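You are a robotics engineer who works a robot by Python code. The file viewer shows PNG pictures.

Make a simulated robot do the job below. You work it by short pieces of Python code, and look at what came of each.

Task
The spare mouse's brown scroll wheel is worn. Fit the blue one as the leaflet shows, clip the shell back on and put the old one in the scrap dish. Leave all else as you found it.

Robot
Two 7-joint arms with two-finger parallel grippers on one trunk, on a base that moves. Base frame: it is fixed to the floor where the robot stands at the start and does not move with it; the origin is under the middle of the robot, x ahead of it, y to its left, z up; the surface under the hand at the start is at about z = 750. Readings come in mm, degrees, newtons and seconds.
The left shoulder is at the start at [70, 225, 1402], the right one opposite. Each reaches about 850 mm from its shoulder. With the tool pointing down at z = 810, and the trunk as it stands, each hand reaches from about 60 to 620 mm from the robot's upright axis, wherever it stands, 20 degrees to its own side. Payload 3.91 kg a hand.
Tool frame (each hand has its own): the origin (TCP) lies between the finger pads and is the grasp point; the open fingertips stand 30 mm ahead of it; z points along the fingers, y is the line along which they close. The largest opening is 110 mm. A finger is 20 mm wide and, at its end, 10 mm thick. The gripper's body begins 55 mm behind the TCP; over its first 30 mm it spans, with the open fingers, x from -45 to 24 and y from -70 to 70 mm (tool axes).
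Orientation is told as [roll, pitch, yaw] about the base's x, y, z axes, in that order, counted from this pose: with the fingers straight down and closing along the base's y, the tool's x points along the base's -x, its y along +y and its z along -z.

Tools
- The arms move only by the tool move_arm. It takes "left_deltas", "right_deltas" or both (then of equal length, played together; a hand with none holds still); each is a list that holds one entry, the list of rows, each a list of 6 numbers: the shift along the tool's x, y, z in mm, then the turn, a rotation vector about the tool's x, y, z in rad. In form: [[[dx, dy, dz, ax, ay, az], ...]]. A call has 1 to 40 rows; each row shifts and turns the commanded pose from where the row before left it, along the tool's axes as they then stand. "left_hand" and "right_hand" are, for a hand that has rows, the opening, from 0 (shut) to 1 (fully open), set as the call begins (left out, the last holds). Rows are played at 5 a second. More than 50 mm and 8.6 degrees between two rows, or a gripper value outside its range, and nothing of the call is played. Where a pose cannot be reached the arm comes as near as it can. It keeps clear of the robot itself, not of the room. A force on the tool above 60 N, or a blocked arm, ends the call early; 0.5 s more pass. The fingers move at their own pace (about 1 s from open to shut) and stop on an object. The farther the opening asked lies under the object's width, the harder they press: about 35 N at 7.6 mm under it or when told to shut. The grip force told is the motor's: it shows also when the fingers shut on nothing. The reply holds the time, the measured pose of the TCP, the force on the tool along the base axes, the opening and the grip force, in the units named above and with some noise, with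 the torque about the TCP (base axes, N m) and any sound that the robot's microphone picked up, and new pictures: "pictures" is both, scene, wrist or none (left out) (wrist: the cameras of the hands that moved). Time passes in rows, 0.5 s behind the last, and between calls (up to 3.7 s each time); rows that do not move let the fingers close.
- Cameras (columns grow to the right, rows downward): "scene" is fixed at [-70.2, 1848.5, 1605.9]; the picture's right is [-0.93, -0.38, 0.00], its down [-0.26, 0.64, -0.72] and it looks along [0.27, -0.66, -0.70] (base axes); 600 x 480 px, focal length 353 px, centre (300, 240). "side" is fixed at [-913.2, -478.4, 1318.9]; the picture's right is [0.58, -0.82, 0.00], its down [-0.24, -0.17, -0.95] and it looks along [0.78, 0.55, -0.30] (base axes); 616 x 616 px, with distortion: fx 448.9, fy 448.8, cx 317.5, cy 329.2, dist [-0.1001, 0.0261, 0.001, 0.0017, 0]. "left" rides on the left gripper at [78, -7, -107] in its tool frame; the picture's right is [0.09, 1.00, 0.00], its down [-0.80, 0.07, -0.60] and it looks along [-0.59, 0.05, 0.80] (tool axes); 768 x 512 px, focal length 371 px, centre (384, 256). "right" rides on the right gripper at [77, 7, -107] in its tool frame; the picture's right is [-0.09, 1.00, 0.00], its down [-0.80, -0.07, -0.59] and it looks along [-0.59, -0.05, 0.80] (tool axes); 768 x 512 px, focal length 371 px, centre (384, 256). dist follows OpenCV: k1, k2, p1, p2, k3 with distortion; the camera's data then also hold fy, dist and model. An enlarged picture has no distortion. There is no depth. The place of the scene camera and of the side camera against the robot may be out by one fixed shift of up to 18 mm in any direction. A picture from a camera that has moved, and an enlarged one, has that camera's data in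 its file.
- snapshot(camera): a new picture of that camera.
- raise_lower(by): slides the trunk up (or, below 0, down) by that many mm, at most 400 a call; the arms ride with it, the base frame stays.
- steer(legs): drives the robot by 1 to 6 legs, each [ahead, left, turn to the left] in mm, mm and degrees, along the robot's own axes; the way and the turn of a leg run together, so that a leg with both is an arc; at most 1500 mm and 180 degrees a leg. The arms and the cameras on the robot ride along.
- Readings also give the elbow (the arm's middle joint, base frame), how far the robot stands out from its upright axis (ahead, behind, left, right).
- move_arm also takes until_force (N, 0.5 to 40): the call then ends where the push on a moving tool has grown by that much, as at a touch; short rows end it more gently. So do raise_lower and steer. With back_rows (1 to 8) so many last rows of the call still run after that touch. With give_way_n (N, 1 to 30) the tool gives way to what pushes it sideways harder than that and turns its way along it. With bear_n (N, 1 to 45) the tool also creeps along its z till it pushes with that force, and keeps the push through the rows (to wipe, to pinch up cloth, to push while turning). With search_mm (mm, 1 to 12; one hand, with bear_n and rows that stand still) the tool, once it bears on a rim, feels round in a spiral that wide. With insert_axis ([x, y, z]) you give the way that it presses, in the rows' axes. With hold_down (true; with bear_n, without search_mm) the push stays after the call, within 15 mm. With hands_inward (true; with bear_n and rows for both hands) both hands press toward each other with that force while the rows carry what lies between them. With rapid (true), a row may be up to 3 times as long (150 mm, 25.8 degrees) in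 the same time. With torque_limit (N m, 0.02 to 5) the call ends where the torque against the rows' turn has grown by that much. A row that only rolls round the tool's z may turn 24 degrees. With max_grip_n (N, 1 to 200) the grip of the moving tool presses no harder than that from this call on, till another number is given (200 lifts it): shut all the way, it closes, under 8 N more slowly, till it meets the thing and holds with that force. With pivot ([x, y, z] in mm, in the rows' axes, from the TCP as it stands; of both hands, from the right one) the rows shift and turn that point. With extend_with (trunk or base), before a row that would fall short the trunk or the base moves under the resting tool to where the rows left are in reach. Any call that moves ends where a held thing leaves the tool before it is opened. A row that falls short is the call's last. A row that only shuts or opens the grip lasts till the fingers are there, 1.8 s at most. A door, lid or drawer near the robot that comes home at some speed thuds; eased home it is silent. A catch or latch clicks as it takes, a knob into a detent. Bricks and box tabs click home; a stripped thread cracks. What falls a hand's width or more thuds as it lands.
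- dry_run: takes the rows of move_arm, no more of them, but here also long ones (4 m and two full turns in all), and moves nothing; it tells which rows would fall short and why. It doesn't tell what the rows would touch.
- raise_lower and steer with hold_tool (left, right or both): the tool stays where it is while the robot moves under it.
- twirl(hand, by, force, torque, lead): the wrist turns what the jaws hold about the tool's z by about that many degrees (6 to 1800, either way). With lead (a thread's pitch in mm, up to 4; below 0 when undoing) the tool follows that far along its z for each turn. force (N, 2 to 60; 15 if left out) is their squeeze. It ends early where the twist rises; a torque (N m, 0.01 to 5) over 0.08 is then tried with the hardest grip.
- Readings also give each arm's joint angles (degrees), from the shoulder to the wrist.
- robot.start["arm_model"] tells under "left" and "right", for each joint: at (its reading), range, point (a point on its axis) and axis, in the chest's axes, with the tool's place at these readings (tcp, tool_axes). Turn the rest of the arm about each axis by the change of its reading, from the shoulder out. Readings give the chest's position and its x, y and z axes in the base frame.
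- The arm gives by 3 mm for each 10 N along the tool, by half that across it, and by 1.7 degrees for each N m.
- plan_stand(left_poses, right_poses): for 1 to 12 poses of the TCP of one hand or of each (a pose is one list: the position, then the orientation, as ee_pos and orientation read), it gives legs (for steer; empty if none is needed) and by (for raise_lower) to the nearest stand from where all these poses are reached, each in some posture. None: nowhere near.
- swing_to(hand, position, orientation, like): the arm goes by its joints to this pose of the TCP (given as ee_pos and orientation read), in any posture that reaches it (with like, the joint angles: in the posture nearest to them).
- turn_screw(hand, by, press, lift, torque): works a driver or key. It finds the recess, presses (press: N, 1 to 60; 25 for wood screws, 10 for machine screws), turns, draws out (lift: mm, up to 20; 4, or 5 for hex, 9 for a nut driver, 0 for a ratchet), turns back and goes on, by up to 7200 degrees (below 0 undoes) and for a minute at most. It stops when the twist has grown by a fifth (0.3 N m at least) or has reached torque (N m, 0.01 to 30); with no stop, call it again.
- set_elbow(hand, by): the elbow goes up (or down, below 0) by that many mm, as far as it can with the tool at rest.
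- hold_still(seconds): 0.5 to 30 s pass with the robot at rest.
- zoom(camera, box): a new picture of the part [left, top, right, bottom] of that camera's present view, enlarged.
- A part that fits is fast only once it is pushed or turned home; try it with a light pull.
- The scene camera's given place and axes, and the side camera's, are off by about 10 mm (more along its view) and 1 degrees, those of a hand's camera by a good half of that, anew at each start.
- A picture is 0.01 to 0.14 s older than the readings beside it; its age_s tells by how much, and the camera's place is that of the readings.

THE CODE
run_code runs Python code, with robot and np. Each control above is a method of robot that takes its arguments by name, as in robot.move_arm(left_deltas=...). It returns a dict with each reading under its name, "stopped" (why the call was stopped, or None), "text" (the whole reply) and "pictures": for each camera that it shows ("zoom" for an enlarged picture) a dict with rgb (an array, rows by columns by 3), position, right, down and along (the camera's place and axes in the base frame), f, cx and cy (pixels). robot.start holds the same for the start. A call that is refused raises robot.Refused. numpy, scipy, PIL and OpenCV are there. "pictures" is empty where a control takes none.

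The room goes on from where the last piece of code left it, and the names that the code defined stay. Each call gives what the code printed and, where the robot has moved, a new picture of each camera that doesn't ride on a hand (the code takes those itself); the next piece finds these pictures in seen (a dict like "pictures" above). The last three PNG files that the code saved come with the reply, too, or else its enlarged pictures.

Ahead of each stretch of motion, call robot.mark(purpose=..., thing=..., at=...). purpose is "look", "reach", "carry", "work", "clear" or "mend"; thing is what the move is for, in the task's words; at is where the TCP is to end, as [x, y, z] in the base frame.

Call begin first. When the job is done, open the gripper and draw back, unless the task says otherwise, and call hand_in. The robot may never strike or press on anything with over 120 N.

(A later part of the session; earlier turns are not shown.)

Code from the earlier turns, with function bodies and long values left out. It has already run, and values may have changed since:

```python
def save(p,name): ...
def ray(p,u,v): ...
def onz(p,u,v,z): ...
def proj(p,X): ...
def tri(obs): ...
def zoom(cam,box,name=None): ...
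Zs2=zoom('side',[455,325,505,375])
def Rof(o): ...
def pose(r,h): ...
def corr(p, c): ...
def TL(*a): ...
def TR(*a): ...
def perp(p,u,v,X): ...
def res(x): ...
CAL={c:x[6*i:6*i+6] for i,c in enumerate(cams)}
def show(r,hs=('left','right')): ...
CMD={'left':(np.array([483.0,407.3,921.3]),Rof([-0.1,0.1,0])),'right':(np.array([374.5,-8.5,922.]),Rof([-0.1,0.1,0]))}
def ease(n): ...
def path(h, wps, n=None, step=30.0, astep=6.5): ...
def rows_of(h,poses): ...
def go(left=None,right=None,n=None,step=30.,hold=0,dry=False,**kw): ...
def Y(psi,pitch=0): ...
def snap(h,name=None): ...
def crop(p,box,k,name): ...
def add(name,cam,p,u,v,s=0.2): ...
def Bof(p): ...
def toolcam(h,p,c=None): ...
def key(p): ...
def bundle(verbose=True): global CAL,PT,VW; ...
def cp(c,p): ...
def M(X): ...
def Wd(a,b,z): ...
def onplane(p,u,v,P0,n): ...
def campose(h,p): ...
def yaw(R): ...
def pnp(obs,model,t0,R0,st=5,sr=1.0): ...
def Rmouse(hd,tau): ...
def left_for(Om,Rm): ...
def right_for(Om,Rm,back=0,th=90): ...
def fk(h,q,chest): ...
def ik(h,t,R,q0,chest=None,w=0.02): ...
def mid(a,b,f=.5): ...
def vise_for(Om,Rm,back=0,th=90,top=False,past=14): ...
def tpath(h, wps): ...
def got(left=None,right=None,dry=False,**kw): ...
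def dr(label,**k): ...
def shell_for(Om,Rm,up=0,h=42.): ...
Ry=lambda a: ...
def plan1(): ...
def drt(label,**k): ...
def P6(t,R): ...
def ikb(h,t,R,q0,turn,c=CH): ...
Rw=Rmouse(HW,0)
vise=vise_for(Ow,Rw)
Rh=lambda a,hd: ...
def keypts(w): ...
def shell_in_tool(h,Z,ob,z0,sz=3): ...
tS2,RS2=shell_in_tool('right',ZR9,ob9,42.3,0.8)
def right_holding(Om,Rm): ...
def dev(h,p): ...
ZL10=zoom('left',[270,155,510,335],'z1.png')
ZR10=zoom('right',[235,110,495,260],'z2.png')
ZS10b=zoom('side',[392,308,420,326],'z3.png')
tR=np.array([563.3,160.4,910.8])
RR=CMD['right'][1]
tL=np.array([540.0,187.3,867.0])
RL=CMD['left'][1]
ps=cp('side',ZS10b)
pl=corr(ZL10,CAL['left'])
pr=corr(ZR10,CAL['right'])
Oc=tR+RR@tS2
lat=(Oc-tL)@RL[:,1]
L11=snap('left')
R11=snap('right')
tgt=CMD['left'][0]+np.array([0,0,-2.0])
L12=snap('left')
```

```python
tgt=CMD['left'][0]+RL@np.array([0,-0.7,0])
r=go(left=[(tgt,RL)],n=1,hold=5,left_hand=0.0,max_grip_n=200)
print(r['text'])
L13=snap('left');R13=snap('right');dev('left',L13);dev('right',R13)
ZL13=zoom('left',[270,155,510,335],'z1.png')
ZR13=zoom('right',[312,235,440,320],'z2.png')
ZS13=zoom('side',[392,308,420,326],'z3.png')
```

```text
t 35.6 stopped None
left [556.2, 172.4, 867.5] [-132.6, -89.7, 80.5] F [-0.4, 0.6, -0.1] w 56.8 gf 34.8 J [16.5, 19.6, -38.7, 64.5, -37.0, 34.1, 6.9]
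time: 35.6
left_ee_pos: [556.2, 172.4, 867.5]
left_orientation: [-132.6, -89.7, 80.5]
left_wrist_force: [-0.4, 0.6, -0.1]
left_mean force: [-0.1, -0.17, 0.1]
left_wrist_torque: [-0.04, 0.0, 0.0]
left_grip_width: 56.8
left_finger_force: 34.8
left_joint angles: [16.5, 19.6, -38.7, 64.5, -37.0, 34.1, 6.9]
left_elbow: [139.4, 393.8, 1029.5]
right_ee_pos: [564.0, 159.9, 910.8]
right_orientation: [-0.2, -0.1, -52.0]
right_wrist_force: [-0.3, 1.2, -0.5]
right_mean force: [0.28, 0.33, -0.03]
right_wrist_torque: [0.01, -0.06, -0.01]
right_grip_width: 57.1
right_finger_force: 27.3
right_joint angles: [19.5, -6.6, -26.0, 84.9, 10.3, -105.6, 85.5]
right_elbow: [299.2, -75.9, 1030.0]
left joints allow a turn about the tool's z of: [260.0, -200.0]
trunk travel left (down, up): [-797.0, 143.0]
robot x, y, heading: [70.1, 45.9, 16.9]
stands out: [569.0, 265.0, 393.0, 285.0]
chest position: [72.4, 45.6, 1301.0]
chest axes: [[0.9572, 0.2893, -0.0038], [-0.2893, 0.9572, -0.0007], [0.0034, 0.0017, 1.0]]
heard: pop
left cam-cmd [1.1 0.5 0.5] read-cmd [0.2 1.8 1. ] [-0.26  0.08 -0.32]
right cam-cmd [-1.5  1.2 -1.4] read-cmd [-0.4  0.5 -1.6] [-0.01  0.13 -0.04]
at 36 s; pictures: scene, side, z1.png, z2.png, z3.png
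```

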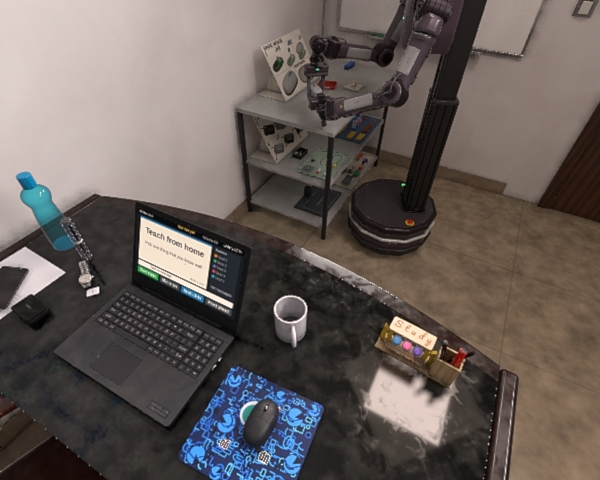

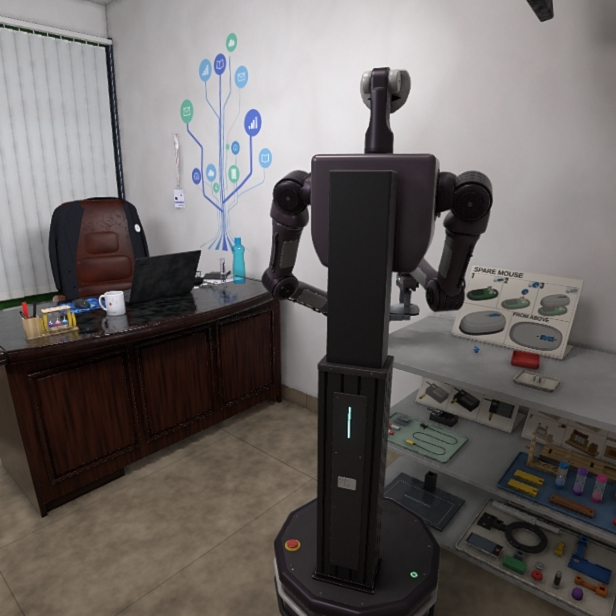

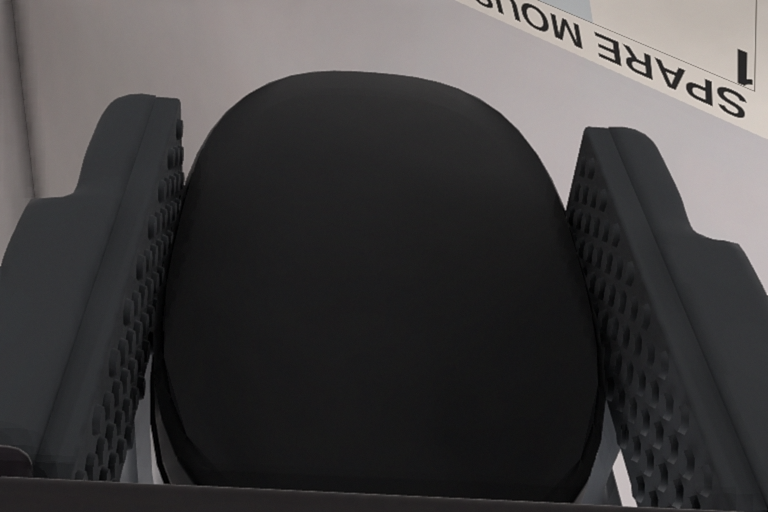

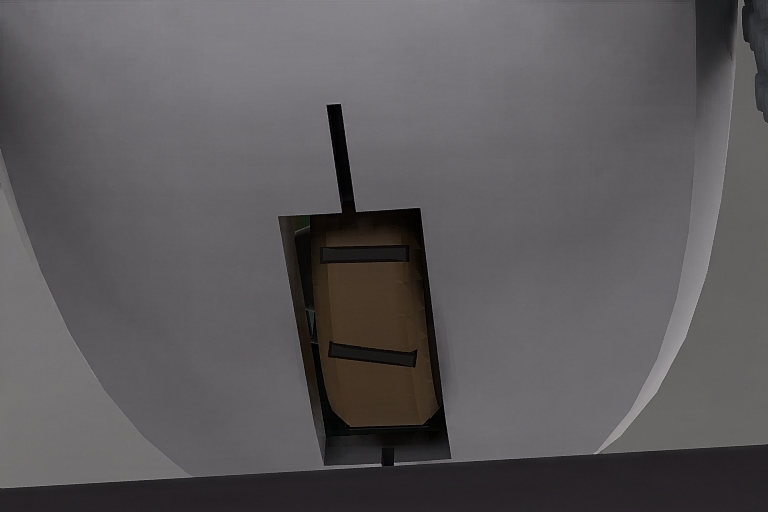

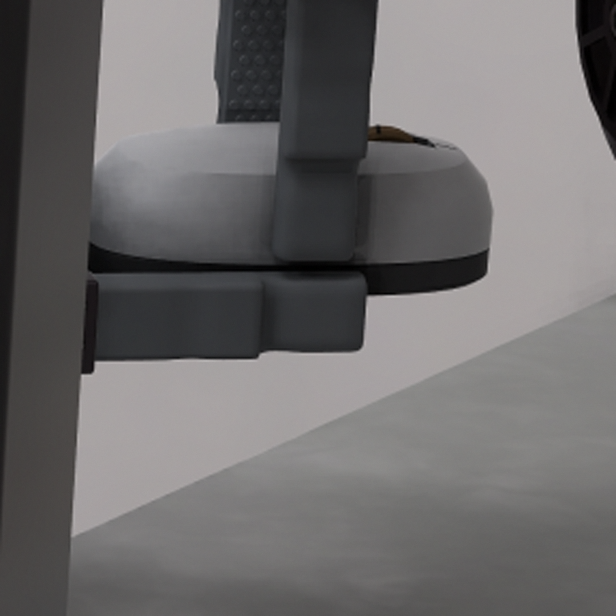

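```python
SHELL_ON=CMD['right']
p0=CMD['right'][0]+RR@np.array([0,0.8,0])
robot.mark(purpose='work',thing='spare mouse shell',at=(p0+[0,0,35]).tolist())
r=got(right=[(1,p0+[0,0,1.5],RR),(5,p0+[0,0,13],RR)])
print(r['text'])
R14=snap('right','r.png');dev('right',R14)
ZR14=zoom('right',[312,235,440,320],'z2.png')
ZS14=zoom('side',[392,308,420,326],'z3.png')
```

```text
right 5 max step 3.7 0.0
t 36.9 stopped None
right [564.3, 160.9, 925.6] [-0.2, -0.1, -52.0] F [0.0, -0.6, -1.7] w 57.1 gf 27.7 J [20.4, -6.7, -26.1, 85.9, 10.4, -107.4, 85.6]
time: 36.9
left_ee_pos: [556.2, 172.5, 867.5]
left_orientation: [-131.8, -89.7, 79.6]
left_wrist_force: [-0.7, 0.3, -0.2]
left_wrist_torque: [0.02, -0.01, -0.02]
left_grip_width: 56.8
left_finger_force: 35.0
left_joint angles: [16.5, 19.6, -38.6, 64.5, -36.9, 34.1, 6.9]
left_elbow: [139.4, 393.8, 1029.5]
right_ee_pos: [564.3, 160.9, 925.6]
right_orientation: [-0.2, -0.1, -52.0]
right_wrist_force: [0.0, -0.6, -1.7]
right_wrist_torque: [-0.02, -0.01, 0.01]
right_grip_width: 57.1
right_finger_force: 27.7
right_joint angles: [20.4, -6.7, -26.1, 85.9, 10.4, -107.4, 85.6]
right_elbow: [304.7, -72.5, 1031.1]
right joints allow a turn about the tool's z of: [120.0, 0.0]
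trunk travel left (down, up): [-797.0, 143.0]
robot x, y, heading: [70.1, 45.9, 16.9]
stands out: [571.0, 265.0, 393.0, 285.0]
chest position: [72.3, 45.5, 1301.0]
chest axes: [[0.9572, 0.2893, -0.0037], [-0.2893, 0.9572, -0.0007], [0.0034, 0.0017, 1.0]]
right cam-cmd [-1.1  0.5 -0.8] read-cmd [-0.7  1.   0.2] [ 0.01  0.17 -0.01]
at 37 s; pictures: scene, side, r.png, z2.png, z3.png
```

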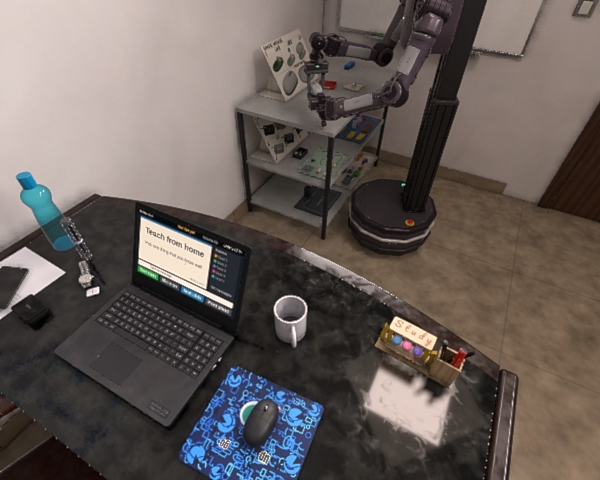

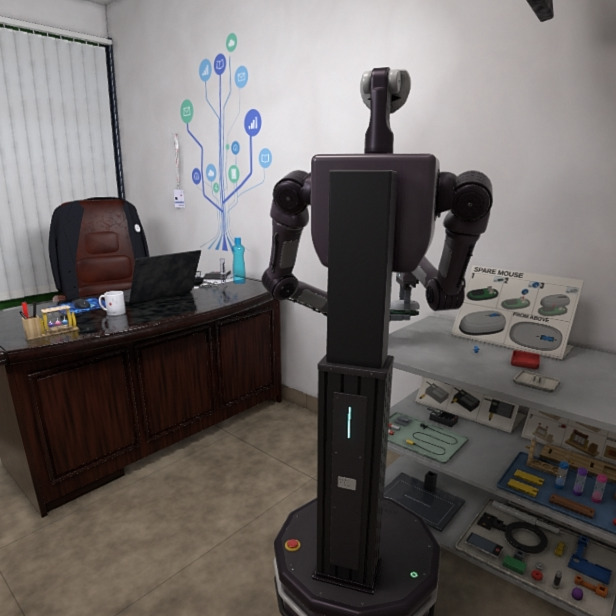

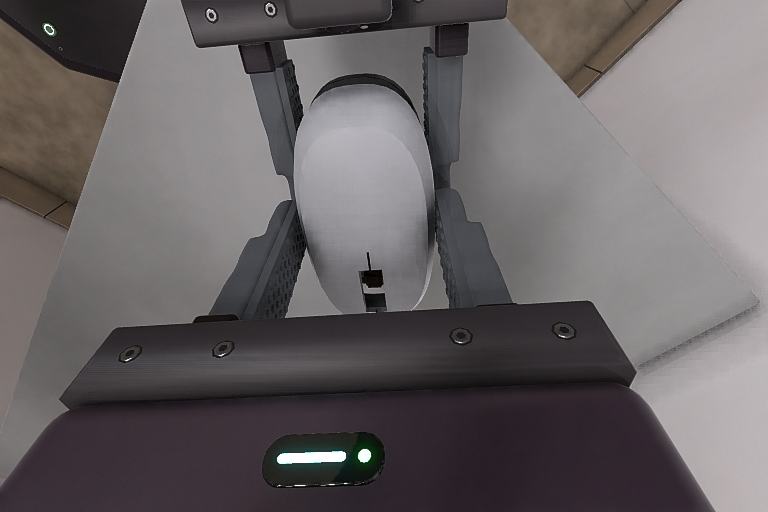

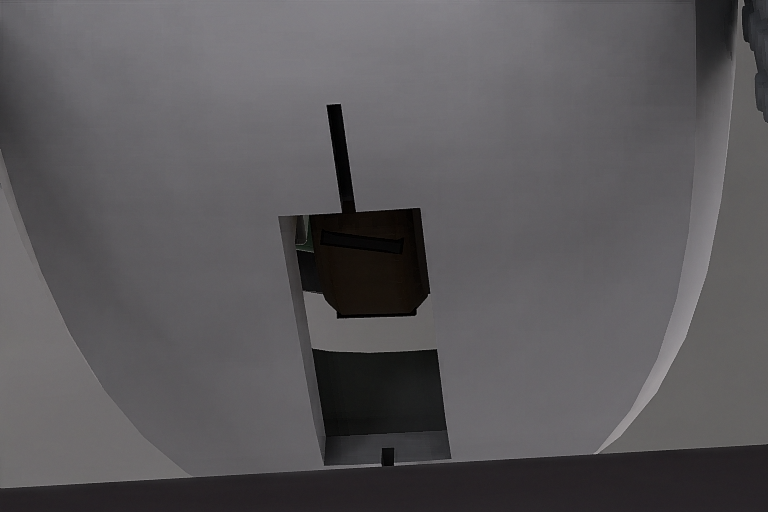

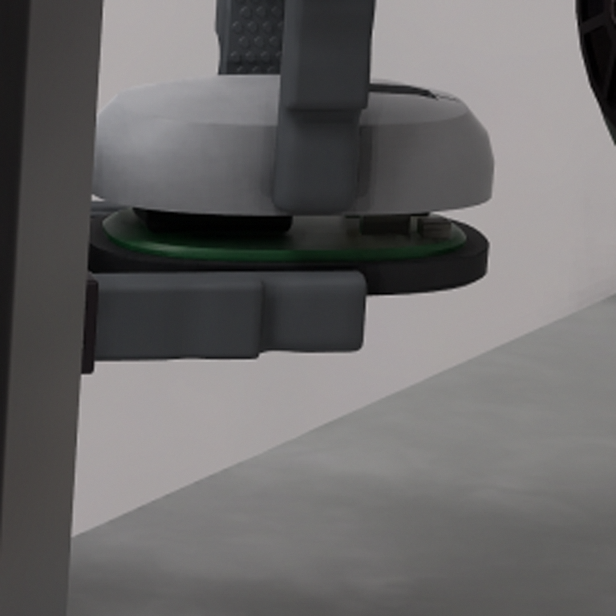

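```python
pc=CMD['right'][0]
PK=np.array([545,10,785.])
Rw_=[(3,pc+[0,0,25],RR),(6,np.array([553,95,950.]),RR),(9,np.array([546,25,905.]),RR),(13,PK+[0,0,30],RR),(14,PK+[0,0,9],RR)]
got(right=Rw_,dry=True)
print([t.round().tolist() for t,R in tpath('right',Rw_)])
```

```text
right 14 max step 32.6 0.0
every row is in reach
[[565.0, 160.0, 937.0], [565.0, 160.0, 947.0], [565.0, 160.0, 950.0], [563.0, 148.0, 950.0], [557.0, 122.0, 950.0], [553.0, 95.0, 950.0], [550.0, 68.0, 942.0], [547.0, 41.0, 925.0], [546.0, 25.0, 905.0], [546.0, 19.0, 885.0], [545.0, 14.0, 862.0], [545.0, 11.0, 838.0], [545.0, 10.0, 815.0], [545.0, 10.0, 794.0]]
at 37 s; pictures: scene, side
```

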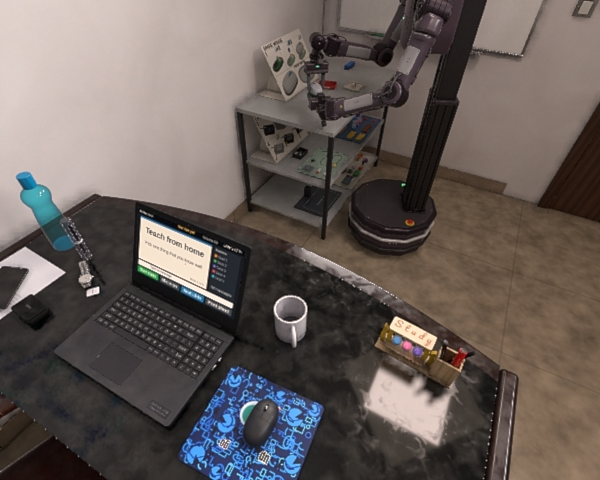

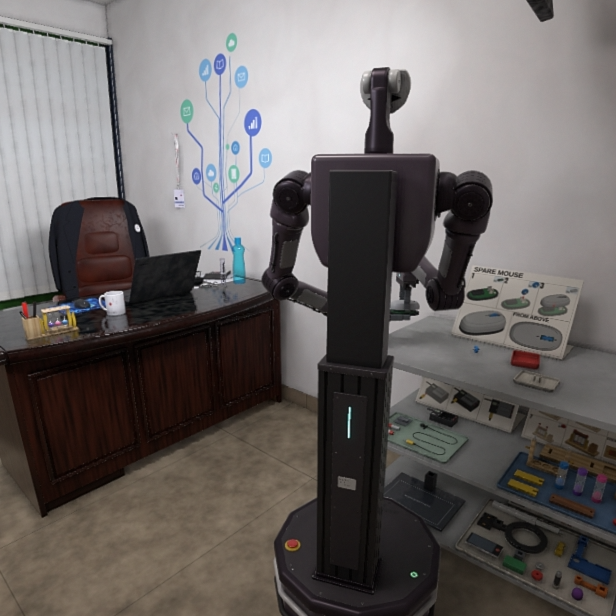

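```python
Rw_=[(3,pc+[0,0,27],RR),(6,np.array([554,95,950.]),RR),(9,np.array([546,25,905.]),RR),(12,PK+[0,0,38],RR),(14,PK+[0,0,8],RR)]
robot.mark(purpose='carry',thing='spare mouse shell',at=PK.tolist())
r=got(right=Rw_)
r=go(right=[(PK+[0,0,-3],RR)],n=5,until_force=2.5)
print(r['text'])
R15=snap('right','r.png')
ZS15=zoom('side',[392,308,420,326],'z3.png')
```

```text
right 14 max step 32.0 0.0
t 40.3 stopped None
right [545.1, 9.1, 793.6] [-0.3, -0.1, -52.0] F [-0.6, 0.0, 0.6] w 57.1 gf 27.5 J [-0.4, 0.2, -9.7, 90.9, 6.5, -90.5, 72.0]
t 42.1 stopped stopped in row 5 (right hand): the force on the tool changed by as much as was asked; the commanded pose now lies on the row's line, as far along as the tool got
right [545.1, 9.4, 783.1] [-0.3, -0.1, -52.0] F [0.4, -0.3, -0.3] w 57.1 gf 27.9 J [-0.4, 0.0, -9.6, 89.2, 6.6, -88.9, 71.8]
time: 42.1
left_ee_pos: [556.4, 171.9, 867.6]
left_orientation: [-131.0, -89.7, 78.7]
left_wrist_force: [-0.5, 0.0, -0.3]
left_wrist_torque: [0.05, 0.02, 0.01]
left_grip_width: 56.8
left_finger_force: 35.2
left_joint angles: [16.6, 19.5, -38.7, 64.2, -37.0, 34.2, 6.9]
left_elbow: [136.7, 393.1, 1031.8]
right_ee_pos: [545.1, 9.4, 783.1]
right_orientation: [-0.3, -0.1, -52.0]
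right_wrist_force: [0.4, -0.3, -0.3]
right_wrist_torque: [-0.02, -0.02, -0.01]
right_grip_width: 57.1
right_finger_force: 27.9
right_joint angles: [-0.4, 0.0, -9.6, 89.2, 6.6, -88.9, 71.8]
right_elbow: [220.6, -144.7, 1000.8]
right joints allow a turn about the tool's z of: [140.0, -360.0]
trunk travel left (down, up): [-797.0, 143.0]
robot x, y, heading: [70.1, 45.9, 16.9]
stands out: [550.0, 265.0, 392.0, 280.0]
chest position: [72.5, 45.9, 1301.6]
chest axes: [[0.9572, 0.2893, -0.0033], [-0.2893, 0.9572, -0.0002], [0.0031, 0.0011, 1.0]]
stopped in row 5 (right hand): the force on the tool changed by as much as was asked; the commanded pose now lies on the row's line, as far along as the tool got
at 42 s; pictures: scene, side, r.png, z3.png
```

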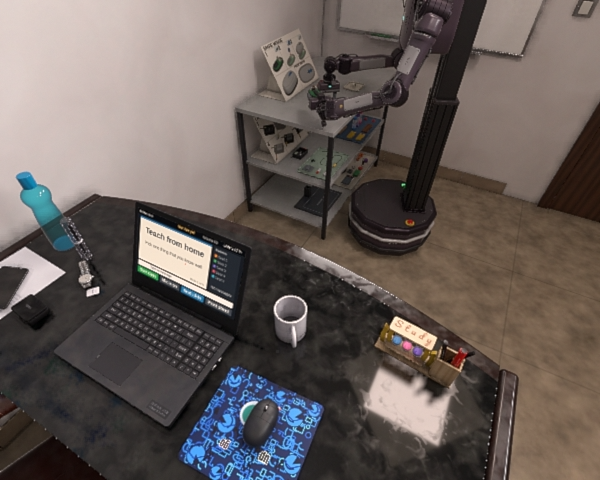

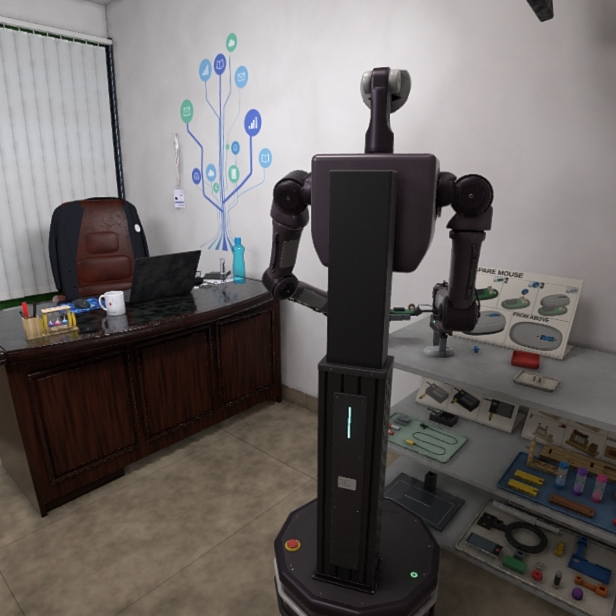

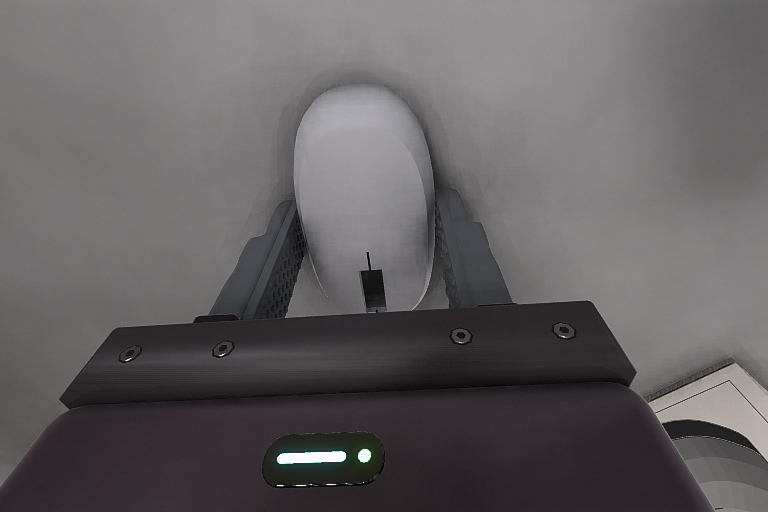

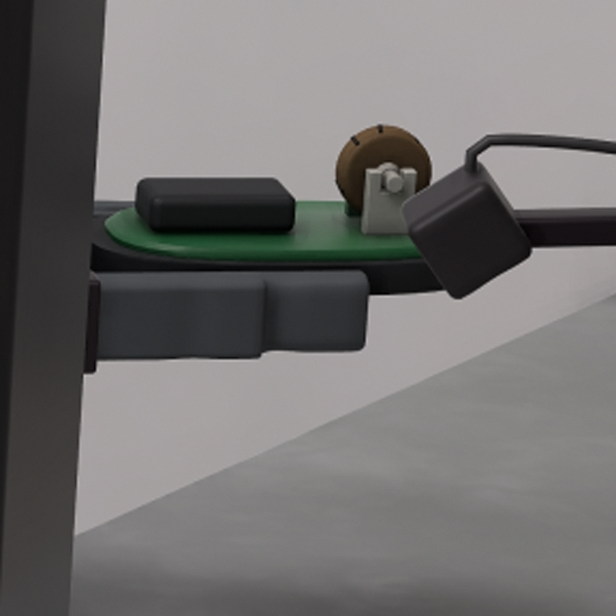

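```python
PKz=np.array([545.,10,783.2]);CMD['right']=(PKz,RR)
up=np.array([548,22,890.])
robot.mark(purpose='clear',thing='spare mouse shell',at=up.tolist())
r=got(right=[(3,PKz,RR),(4,PKz+[0,0,8],RR),(6,PKz+[0,0,50],RR),(9,up,RR)],right_hand=76/110)
R16=snap('right','r.png');dev('right',R16)
pr=corr(R16,CAL['right']);uv=proj(pr,[645.6,-93.9,762]);print(uv)
ZR16=zoom('right',[int(uv[0])-64,int(uv[1])-50,int(uv[0])+64,int(uv[1])+35],'z1.png')
ZS16=zoom('side',[396,302,426,322],'z2.png')
```

```text
right 9 max step 23.2 0.0
t 44.7 stopped None
right [547.3, 22.6, 888.2] [-0.3, -0.1, -52.0] F [-0.5, 0.5, -0.4] w 76.1 gf 0.2 J [3.0, 1.7, -12.9, 103.0, 8.2, -105.8, 73.8]
right cam-cmd [-1.8 -0.2 -1.3] read-cmd [-0.7  0.6 -1.8] [-0.17  0.19  0.01]
[400.70400643 306.18677168]
at 45 s; pictures: scene, side, r.png, z1.png, z2.png
```

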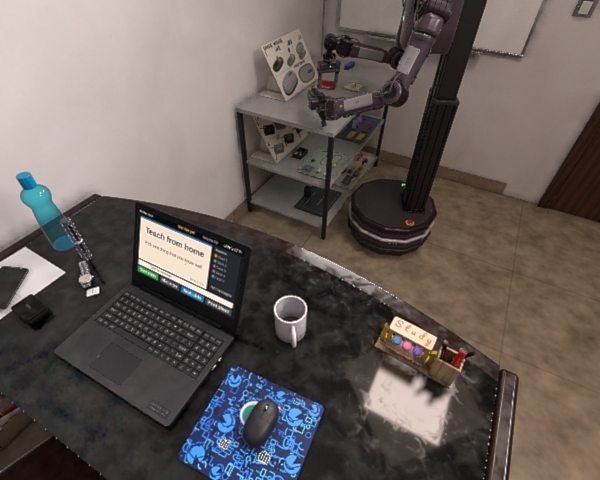

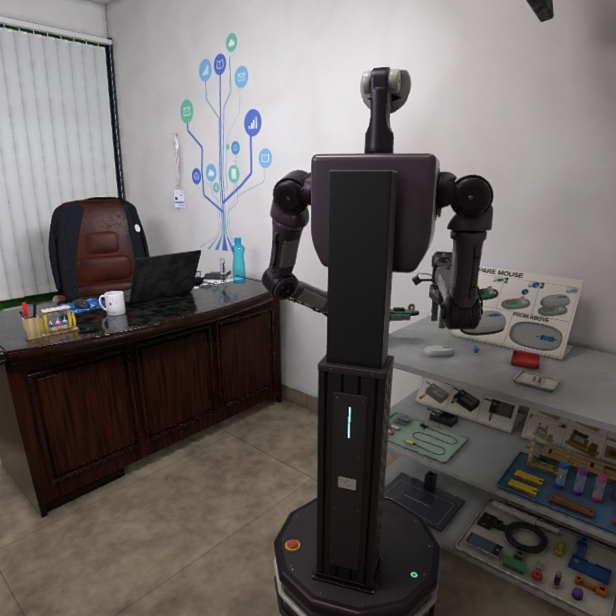

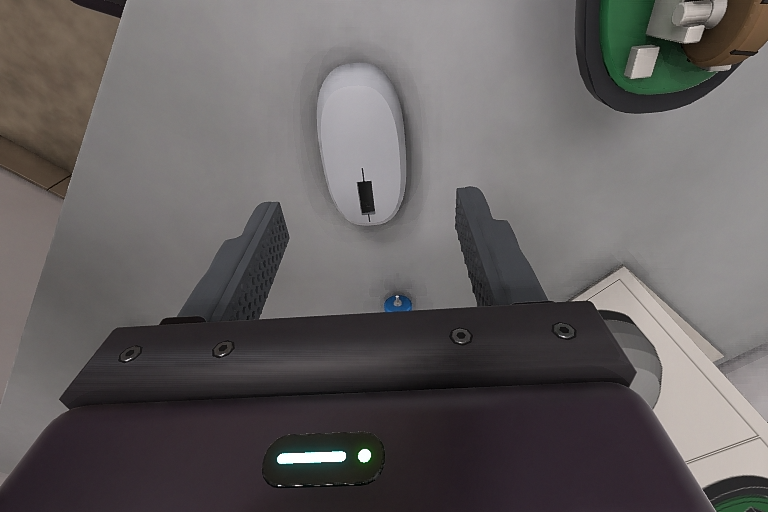

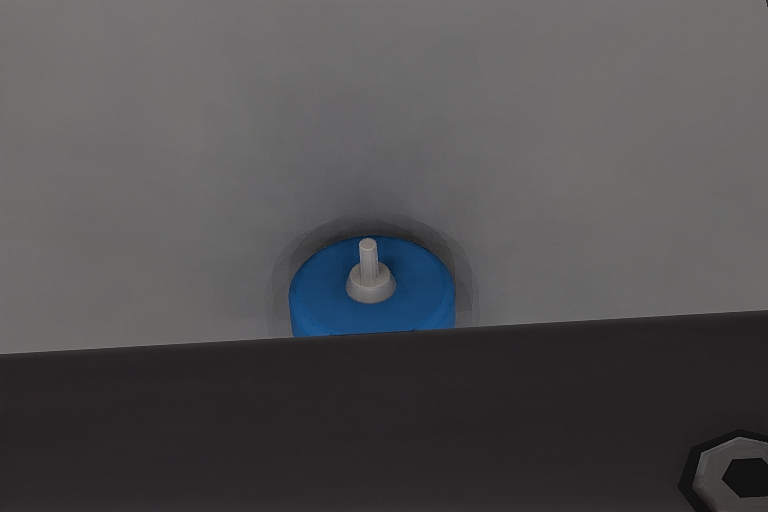

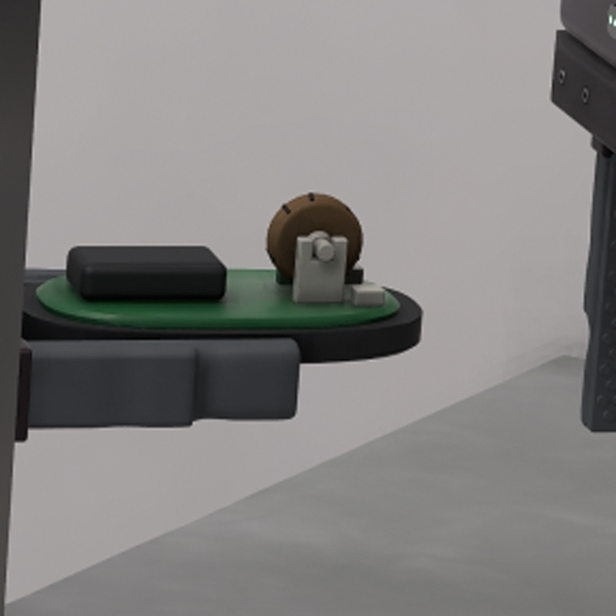

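```python
ZR16b=zoom('right',[600,0,768,112],'z1.png')
ZR16c=zoom('right',[300,150,428,235],'z2.png')
pb=corr(ZR16,CAL['right'])
a=onz(pb,368,243,762);b=onz(pb,371,286,762);print(a,b,np.degrees(np.arctan2(*(a-b)[1::-1])),np.linalg.norm(a-b))
print(onz(pb,289,300,762),onz(pb,456,292,762))
ps=cp('side',Zs2);a2=onz(ps,216,298,762);b2=onz(ps,298,297,762);print(a2,b2)
print('leaflet corner',onz(pr,625,266,750),onz(pr,572,301,750))
Wc=Oc+Rw@np.array([25,0.9,26.7]);print(Wc)
pre_w=Wc+[0,0,13+9+30]
Rw_=[(3,np.array([556,45,935.]),RR),(6,np.array([574,115,pre_w[2]+1]),RR),(8,pre_w,RR)]
got(right=Rw_,dry=True)
```

```text
[636.33917325 -85.66786917 762.        ] [641.58921067 -92.58092533 762.        ] 127.21441693729865 8.680624308270371
[ 633.03206462 -101.73137897  762.        ] [652.79514778 -86.6075402  762.        ]
[634.24001065 -84.79508175 762.        ] [ 649.30759936 -104.68072957  762.        ]
leaflet corner [785.16906983  42.12343011 750.        ] [780.37935701 -10.41385282 750.        ]
[580.01354875 139.89023514 895.13789005]
right 8 max step 28.9 0.0
every row is in reach
at 45 s; pictures: scene, side, z1.png, z2.png
```

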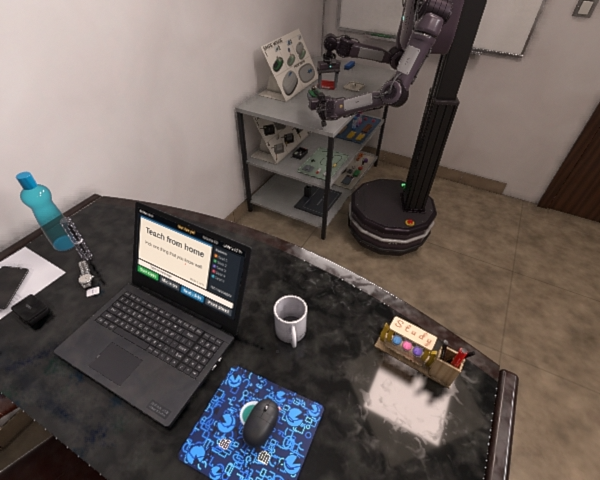

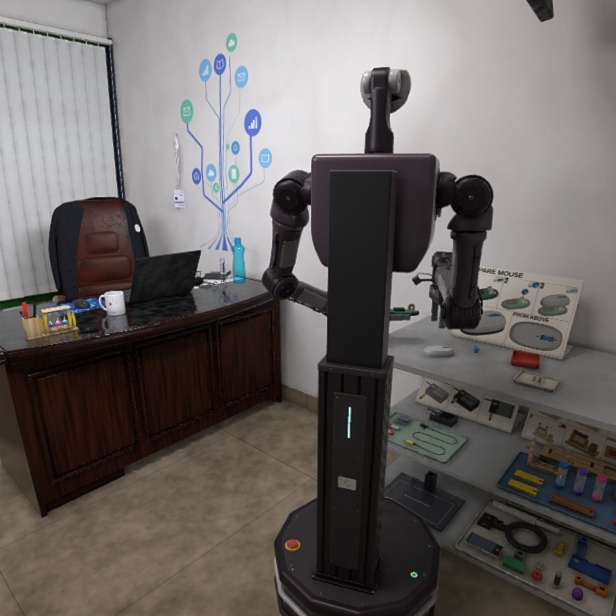

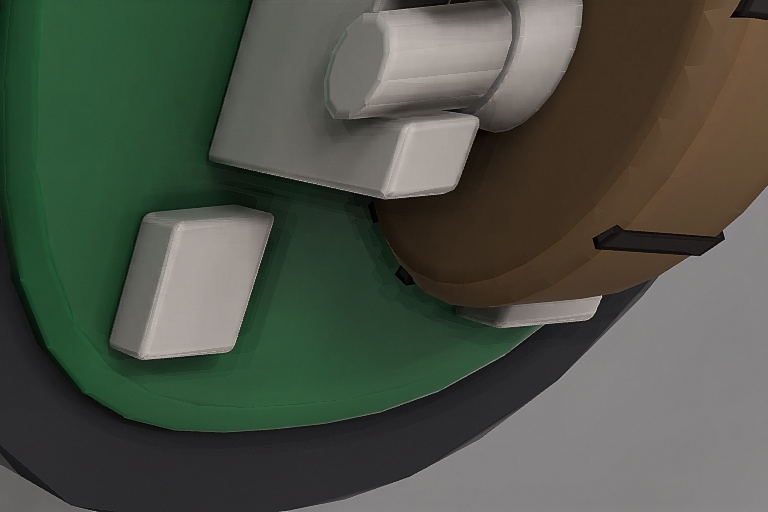

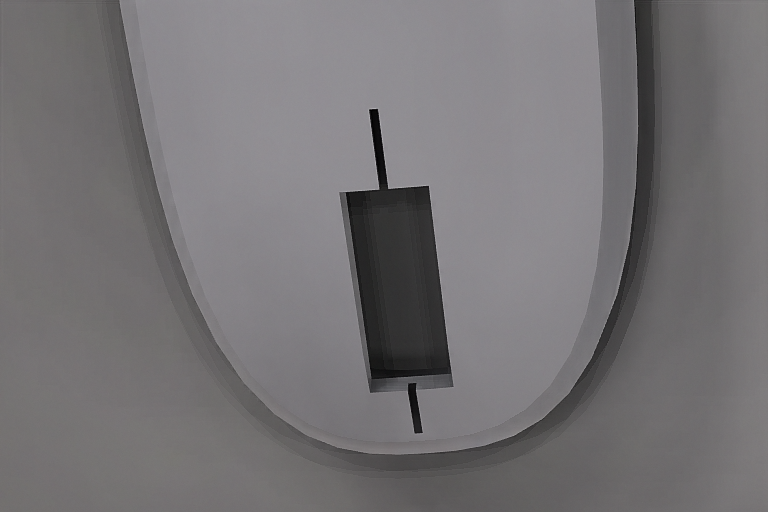

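```python
robot.mark(purpose='reach',thing='old brown scroll wheel',at=(Wc+[0,0,35.3]).tolist())
r=got(right=Rw_,right_hand=26/110)
R17=snap('right','r.png');dev('right',R17)
ZR17=zoom('right',[306,140,434,235],'z1.png')
ZS17=zoom('side',[396,298,426,322],'z2.png')
```

```text
right 8 max step 28.9 0.0
t 46.9 stopped None
right [580.2, 141.0, 946.3] [-0.1, -0.2, -52.1] F [0.2, -0.1, 0.0] w 28.1 gf 0.1 J [21.7, -5.4, -23.7, 88.3, 10.3, -110.6, 83.2]
right cam-cmd [-0.5  1.1 -0.7] read-cmd [ 0.2  1.1 -0.8] [-0.1  -0.06 -0.06]
at 47 s; pictures: scene, side, r.png, z1.png, z2.png
```

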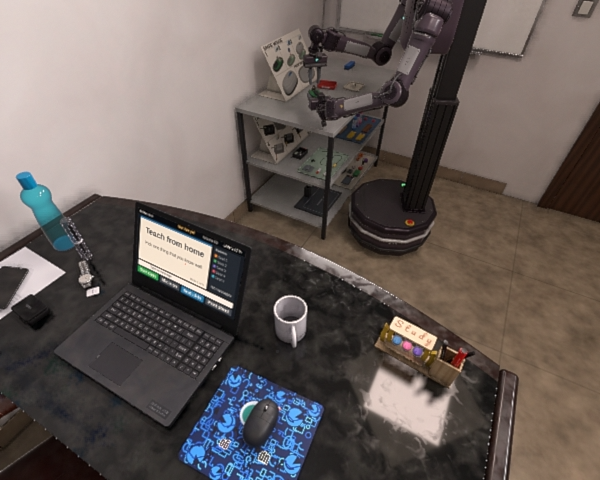

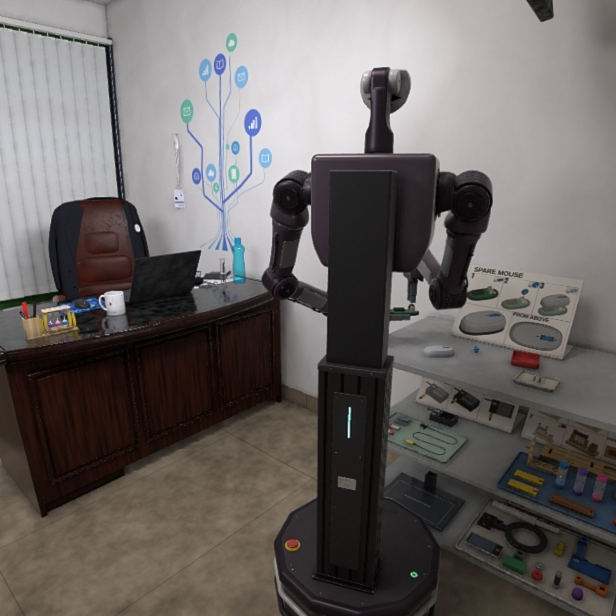

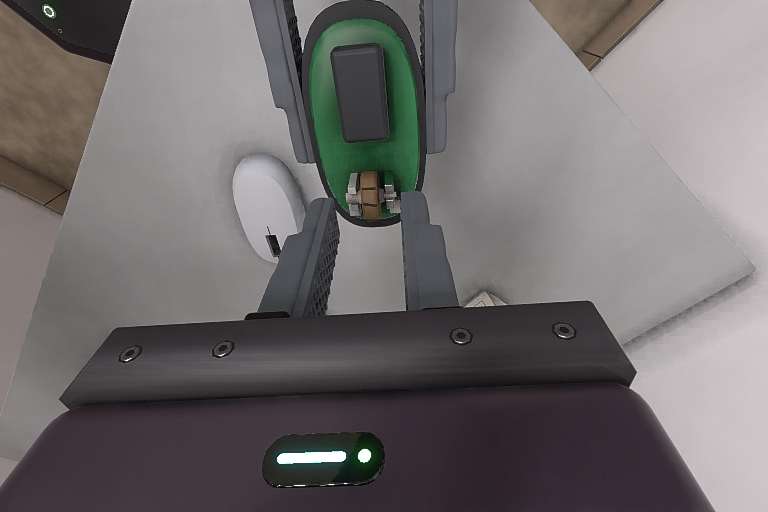

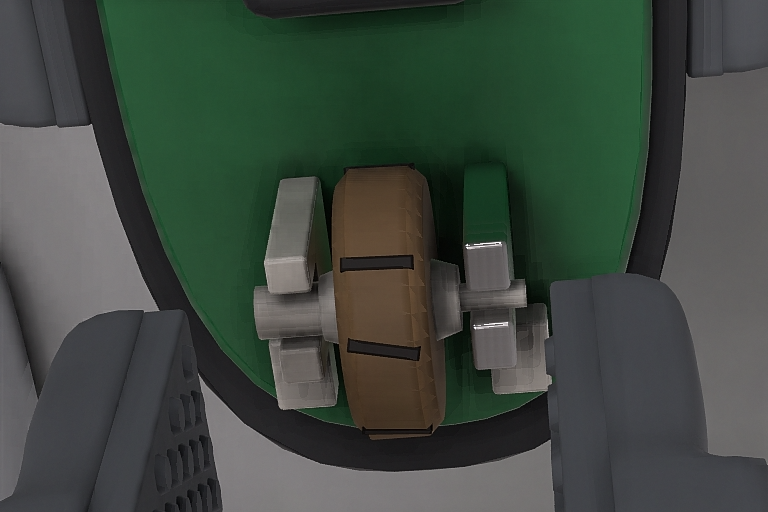

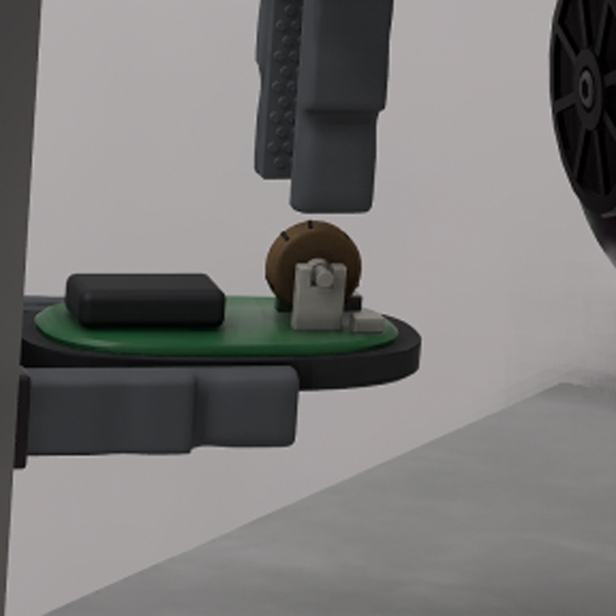

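```python
pt=toolcam('right',ZR17)
for nm,uv,z in [('thick',(256,313),50.8),('thin',(527,292),50.8),('hubL',(322,308),50.8),('hubR',(460,298),50.8),('face L',(335,306),50.8),('face R',(436,300),50.8),
   ('postR rear top in',(313,258),48.2),('postR rear top slot',(290,291),48.2),('postR front top slot',(302,349),48.2),('postR front',(305,382),48.2),('postL rear',(486,245),48.2),('postL slot rear',(489,289),48.2),('postL slot front',(493,324),48.2),('postL front',(496,369),48.2)]:
    print(nm,onz(pt,*uv,z).round(2))
for uv in [(187,310),(551,282)]: print('pad corner',onz(pt,*uv,30).round(2))
```

```text
thick [ -1.77 -12.47  50.8 ]
thin [-1.75 12.37 50.8 ]
hubL [-1.78 -6.39 50.8 ]
hubR [-1.83  6.26 50.8 ]
face L [-1.68 -5.18 50.8 ]
face R [-1.85  4.06 50.8 ]
postR rear top in [ 4.52 -6.22 48.2 ]
postR rear top slot [ 1.48 -8.69 48.2 ]
postR front top slot [-4.42 -8.41 48.2 ]
postR front [-7.85 -8.59 48.2 ]
postL rear [ 4.47  9.11 48.2 ]
postL slot rear [ 0.18  9.04 48.2 ]
postL slot front [-3.35  9.13 48.2 ]
postL front [-7.98  9.04 48.2 ]
pad corner [  9.67 -14.52  30.  ]
pad corner [ 9.68 14.55 30.  ]
at 47 s; pictures: none, as the robot has not moved
```

```python
tgt=CMD['right'][0]+RR@np.array([-1.5,0,15.0])
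r=go(right=[(tgt,RR)],n=3,right_hand=22/110)
R18=snap('right');dev('right',R18)
ZR18=zoom('right',[306,155,434,250],'z1.png')
ZS18=zoom('side',[396,298,426,322],'z2.png')
```

```text
t 48.0 stopped None
right [580.8, 139.6, 931.0] [-0.4, -0.1, -52.1] F [0.6, 0.3, 0.3] w 22.2 gf 0.1 J [20.9, -5.4, -23.5, 86.9, 10.4, -108.5, 82.9]
right cam-cmd [-0.7  1.7 -1.9] read-cmd [-0.1  0.9 -1.1] [-0.24  0.19 -0.01]
at 48 s; pictures: scene, side, z1.png, z2.png
```

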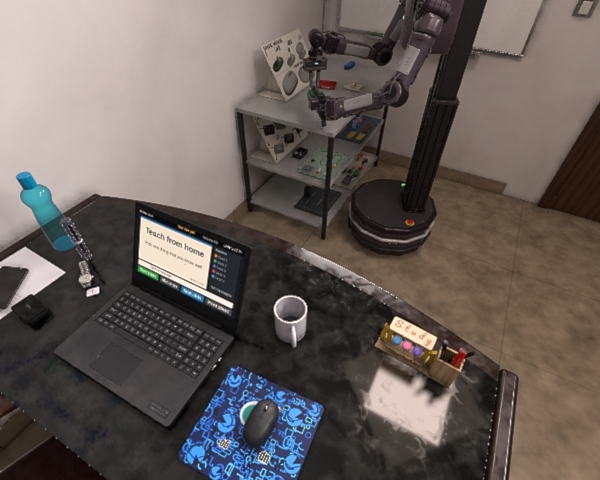

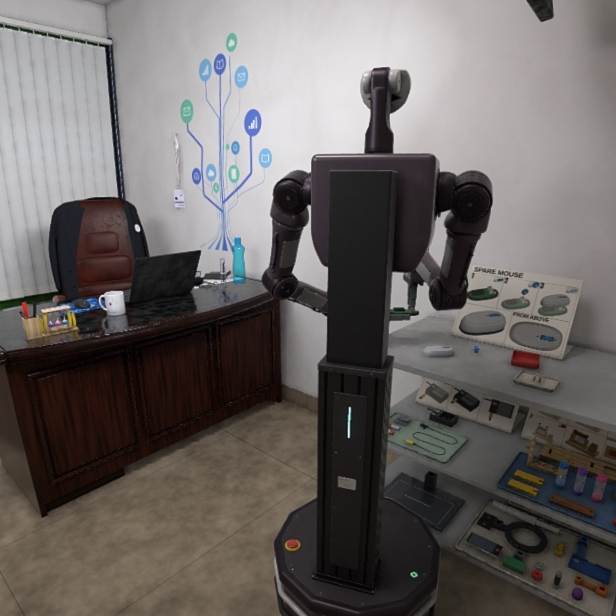

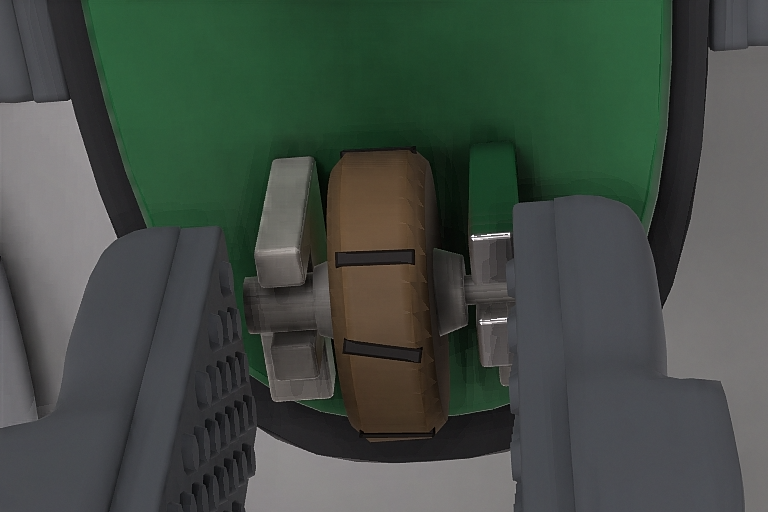

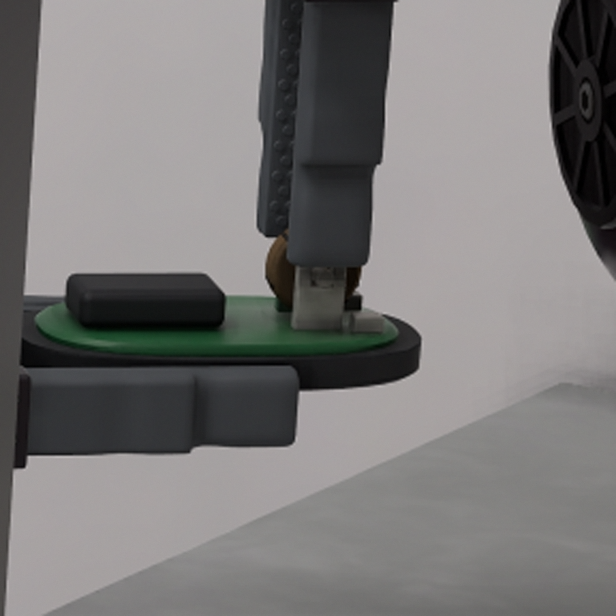

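```python
pt=toolcam('right',ZR18)
print(onz(pt,315,301,35.3).round(2),onz(pt,465,290,35.3).round(2))
r=go(right=[CMD['right']],n=1,right_hand=0.0,max_grip_n=22)
print([l for l in r['text'].split('\n') if 'heard' in l])
R19=snap('right');dev('right',R19)
ZR19=zoom('right',[306,155,434,250],'z1.png')
ZS19=zoom('side',[396,298,426,322],'z2.png')
WHEEL_IN=CMD['right']
```

```text
[-0.68 -5.92 35.3 ] [-0.69  6.84 35.3 ]
t 49.1 stopped None
right [580.2, 139.9, 931.6] [-0.1, 0.2, -52.0] F [-0.7, 0.0, 1.2] w 6.9 gf 25.7 J [20.7, -5.5, -23.0, 87.0, 10.4, -108.4, 82.4]
[]
right cam-cmd [-1.3  0.8 -0.4] read-cmd [-0.7  1.2 -0.5] [ 0.16  0.08 -0.  ]
at 49 s; pictures: scene, side, z1.png, z2.png
```

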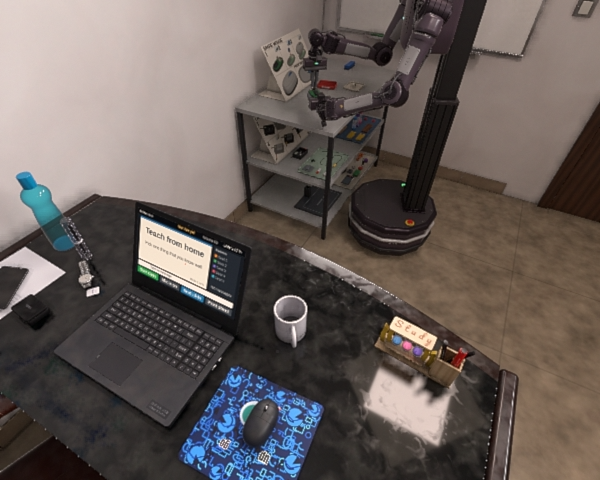

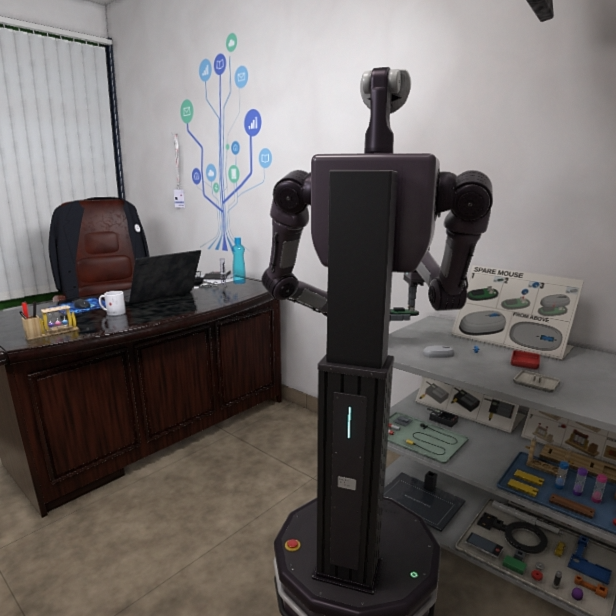

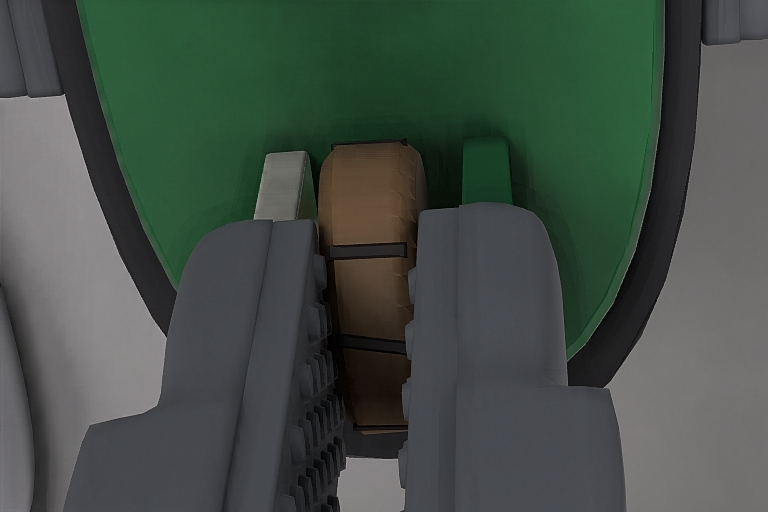

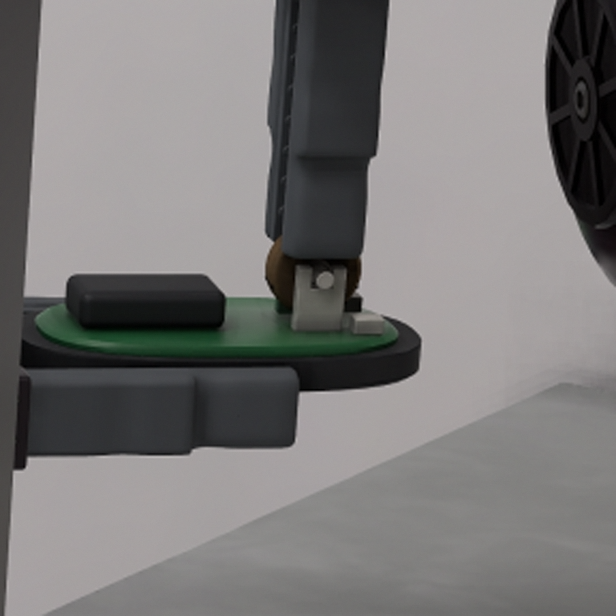

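```python
def heard(r): print([l for l in r['text'].split('\n') if 'heard' in l or 'mean' in l])
p0=CMD['right'][0]
robot.mark(purpose='work',thing='old brown scroll wheel',at=(p0+[0,0,20]).tolist())
r=got(right=[(1,p0+[0,0,1.5],RR),(4,p0+[0,0,8],RR),(6,p0+[0,0,20],RR)]);heard(r)
R20=snap('right','r.png');dev('right',R20)
ZR20=zoom('right',[306,140,434,235],'z1.png')
ZS20=zoom('side',[396,298,426,322],'z2.png')
```

```text
right 6 max step 7.1 0.0
t 50.9 stopped None
right [580.3, 140.8, 952.0] [-0.1, 0.2, -52.1] F [-0.1, 0.2, -0.1] w 6.8 gf 25.5 J [21.9, -5.5, -23.2, 88.8, 10.5, -111.3, 82.6]
[]
right cam-cmd [-0.6  1.1 -1.2] read-cmd [-0.6  2.1 -0.1] [ 0.1   0.19 -0.07]
at 51 s; pictures: scene, side, r.png, z1.png, z2.png
```

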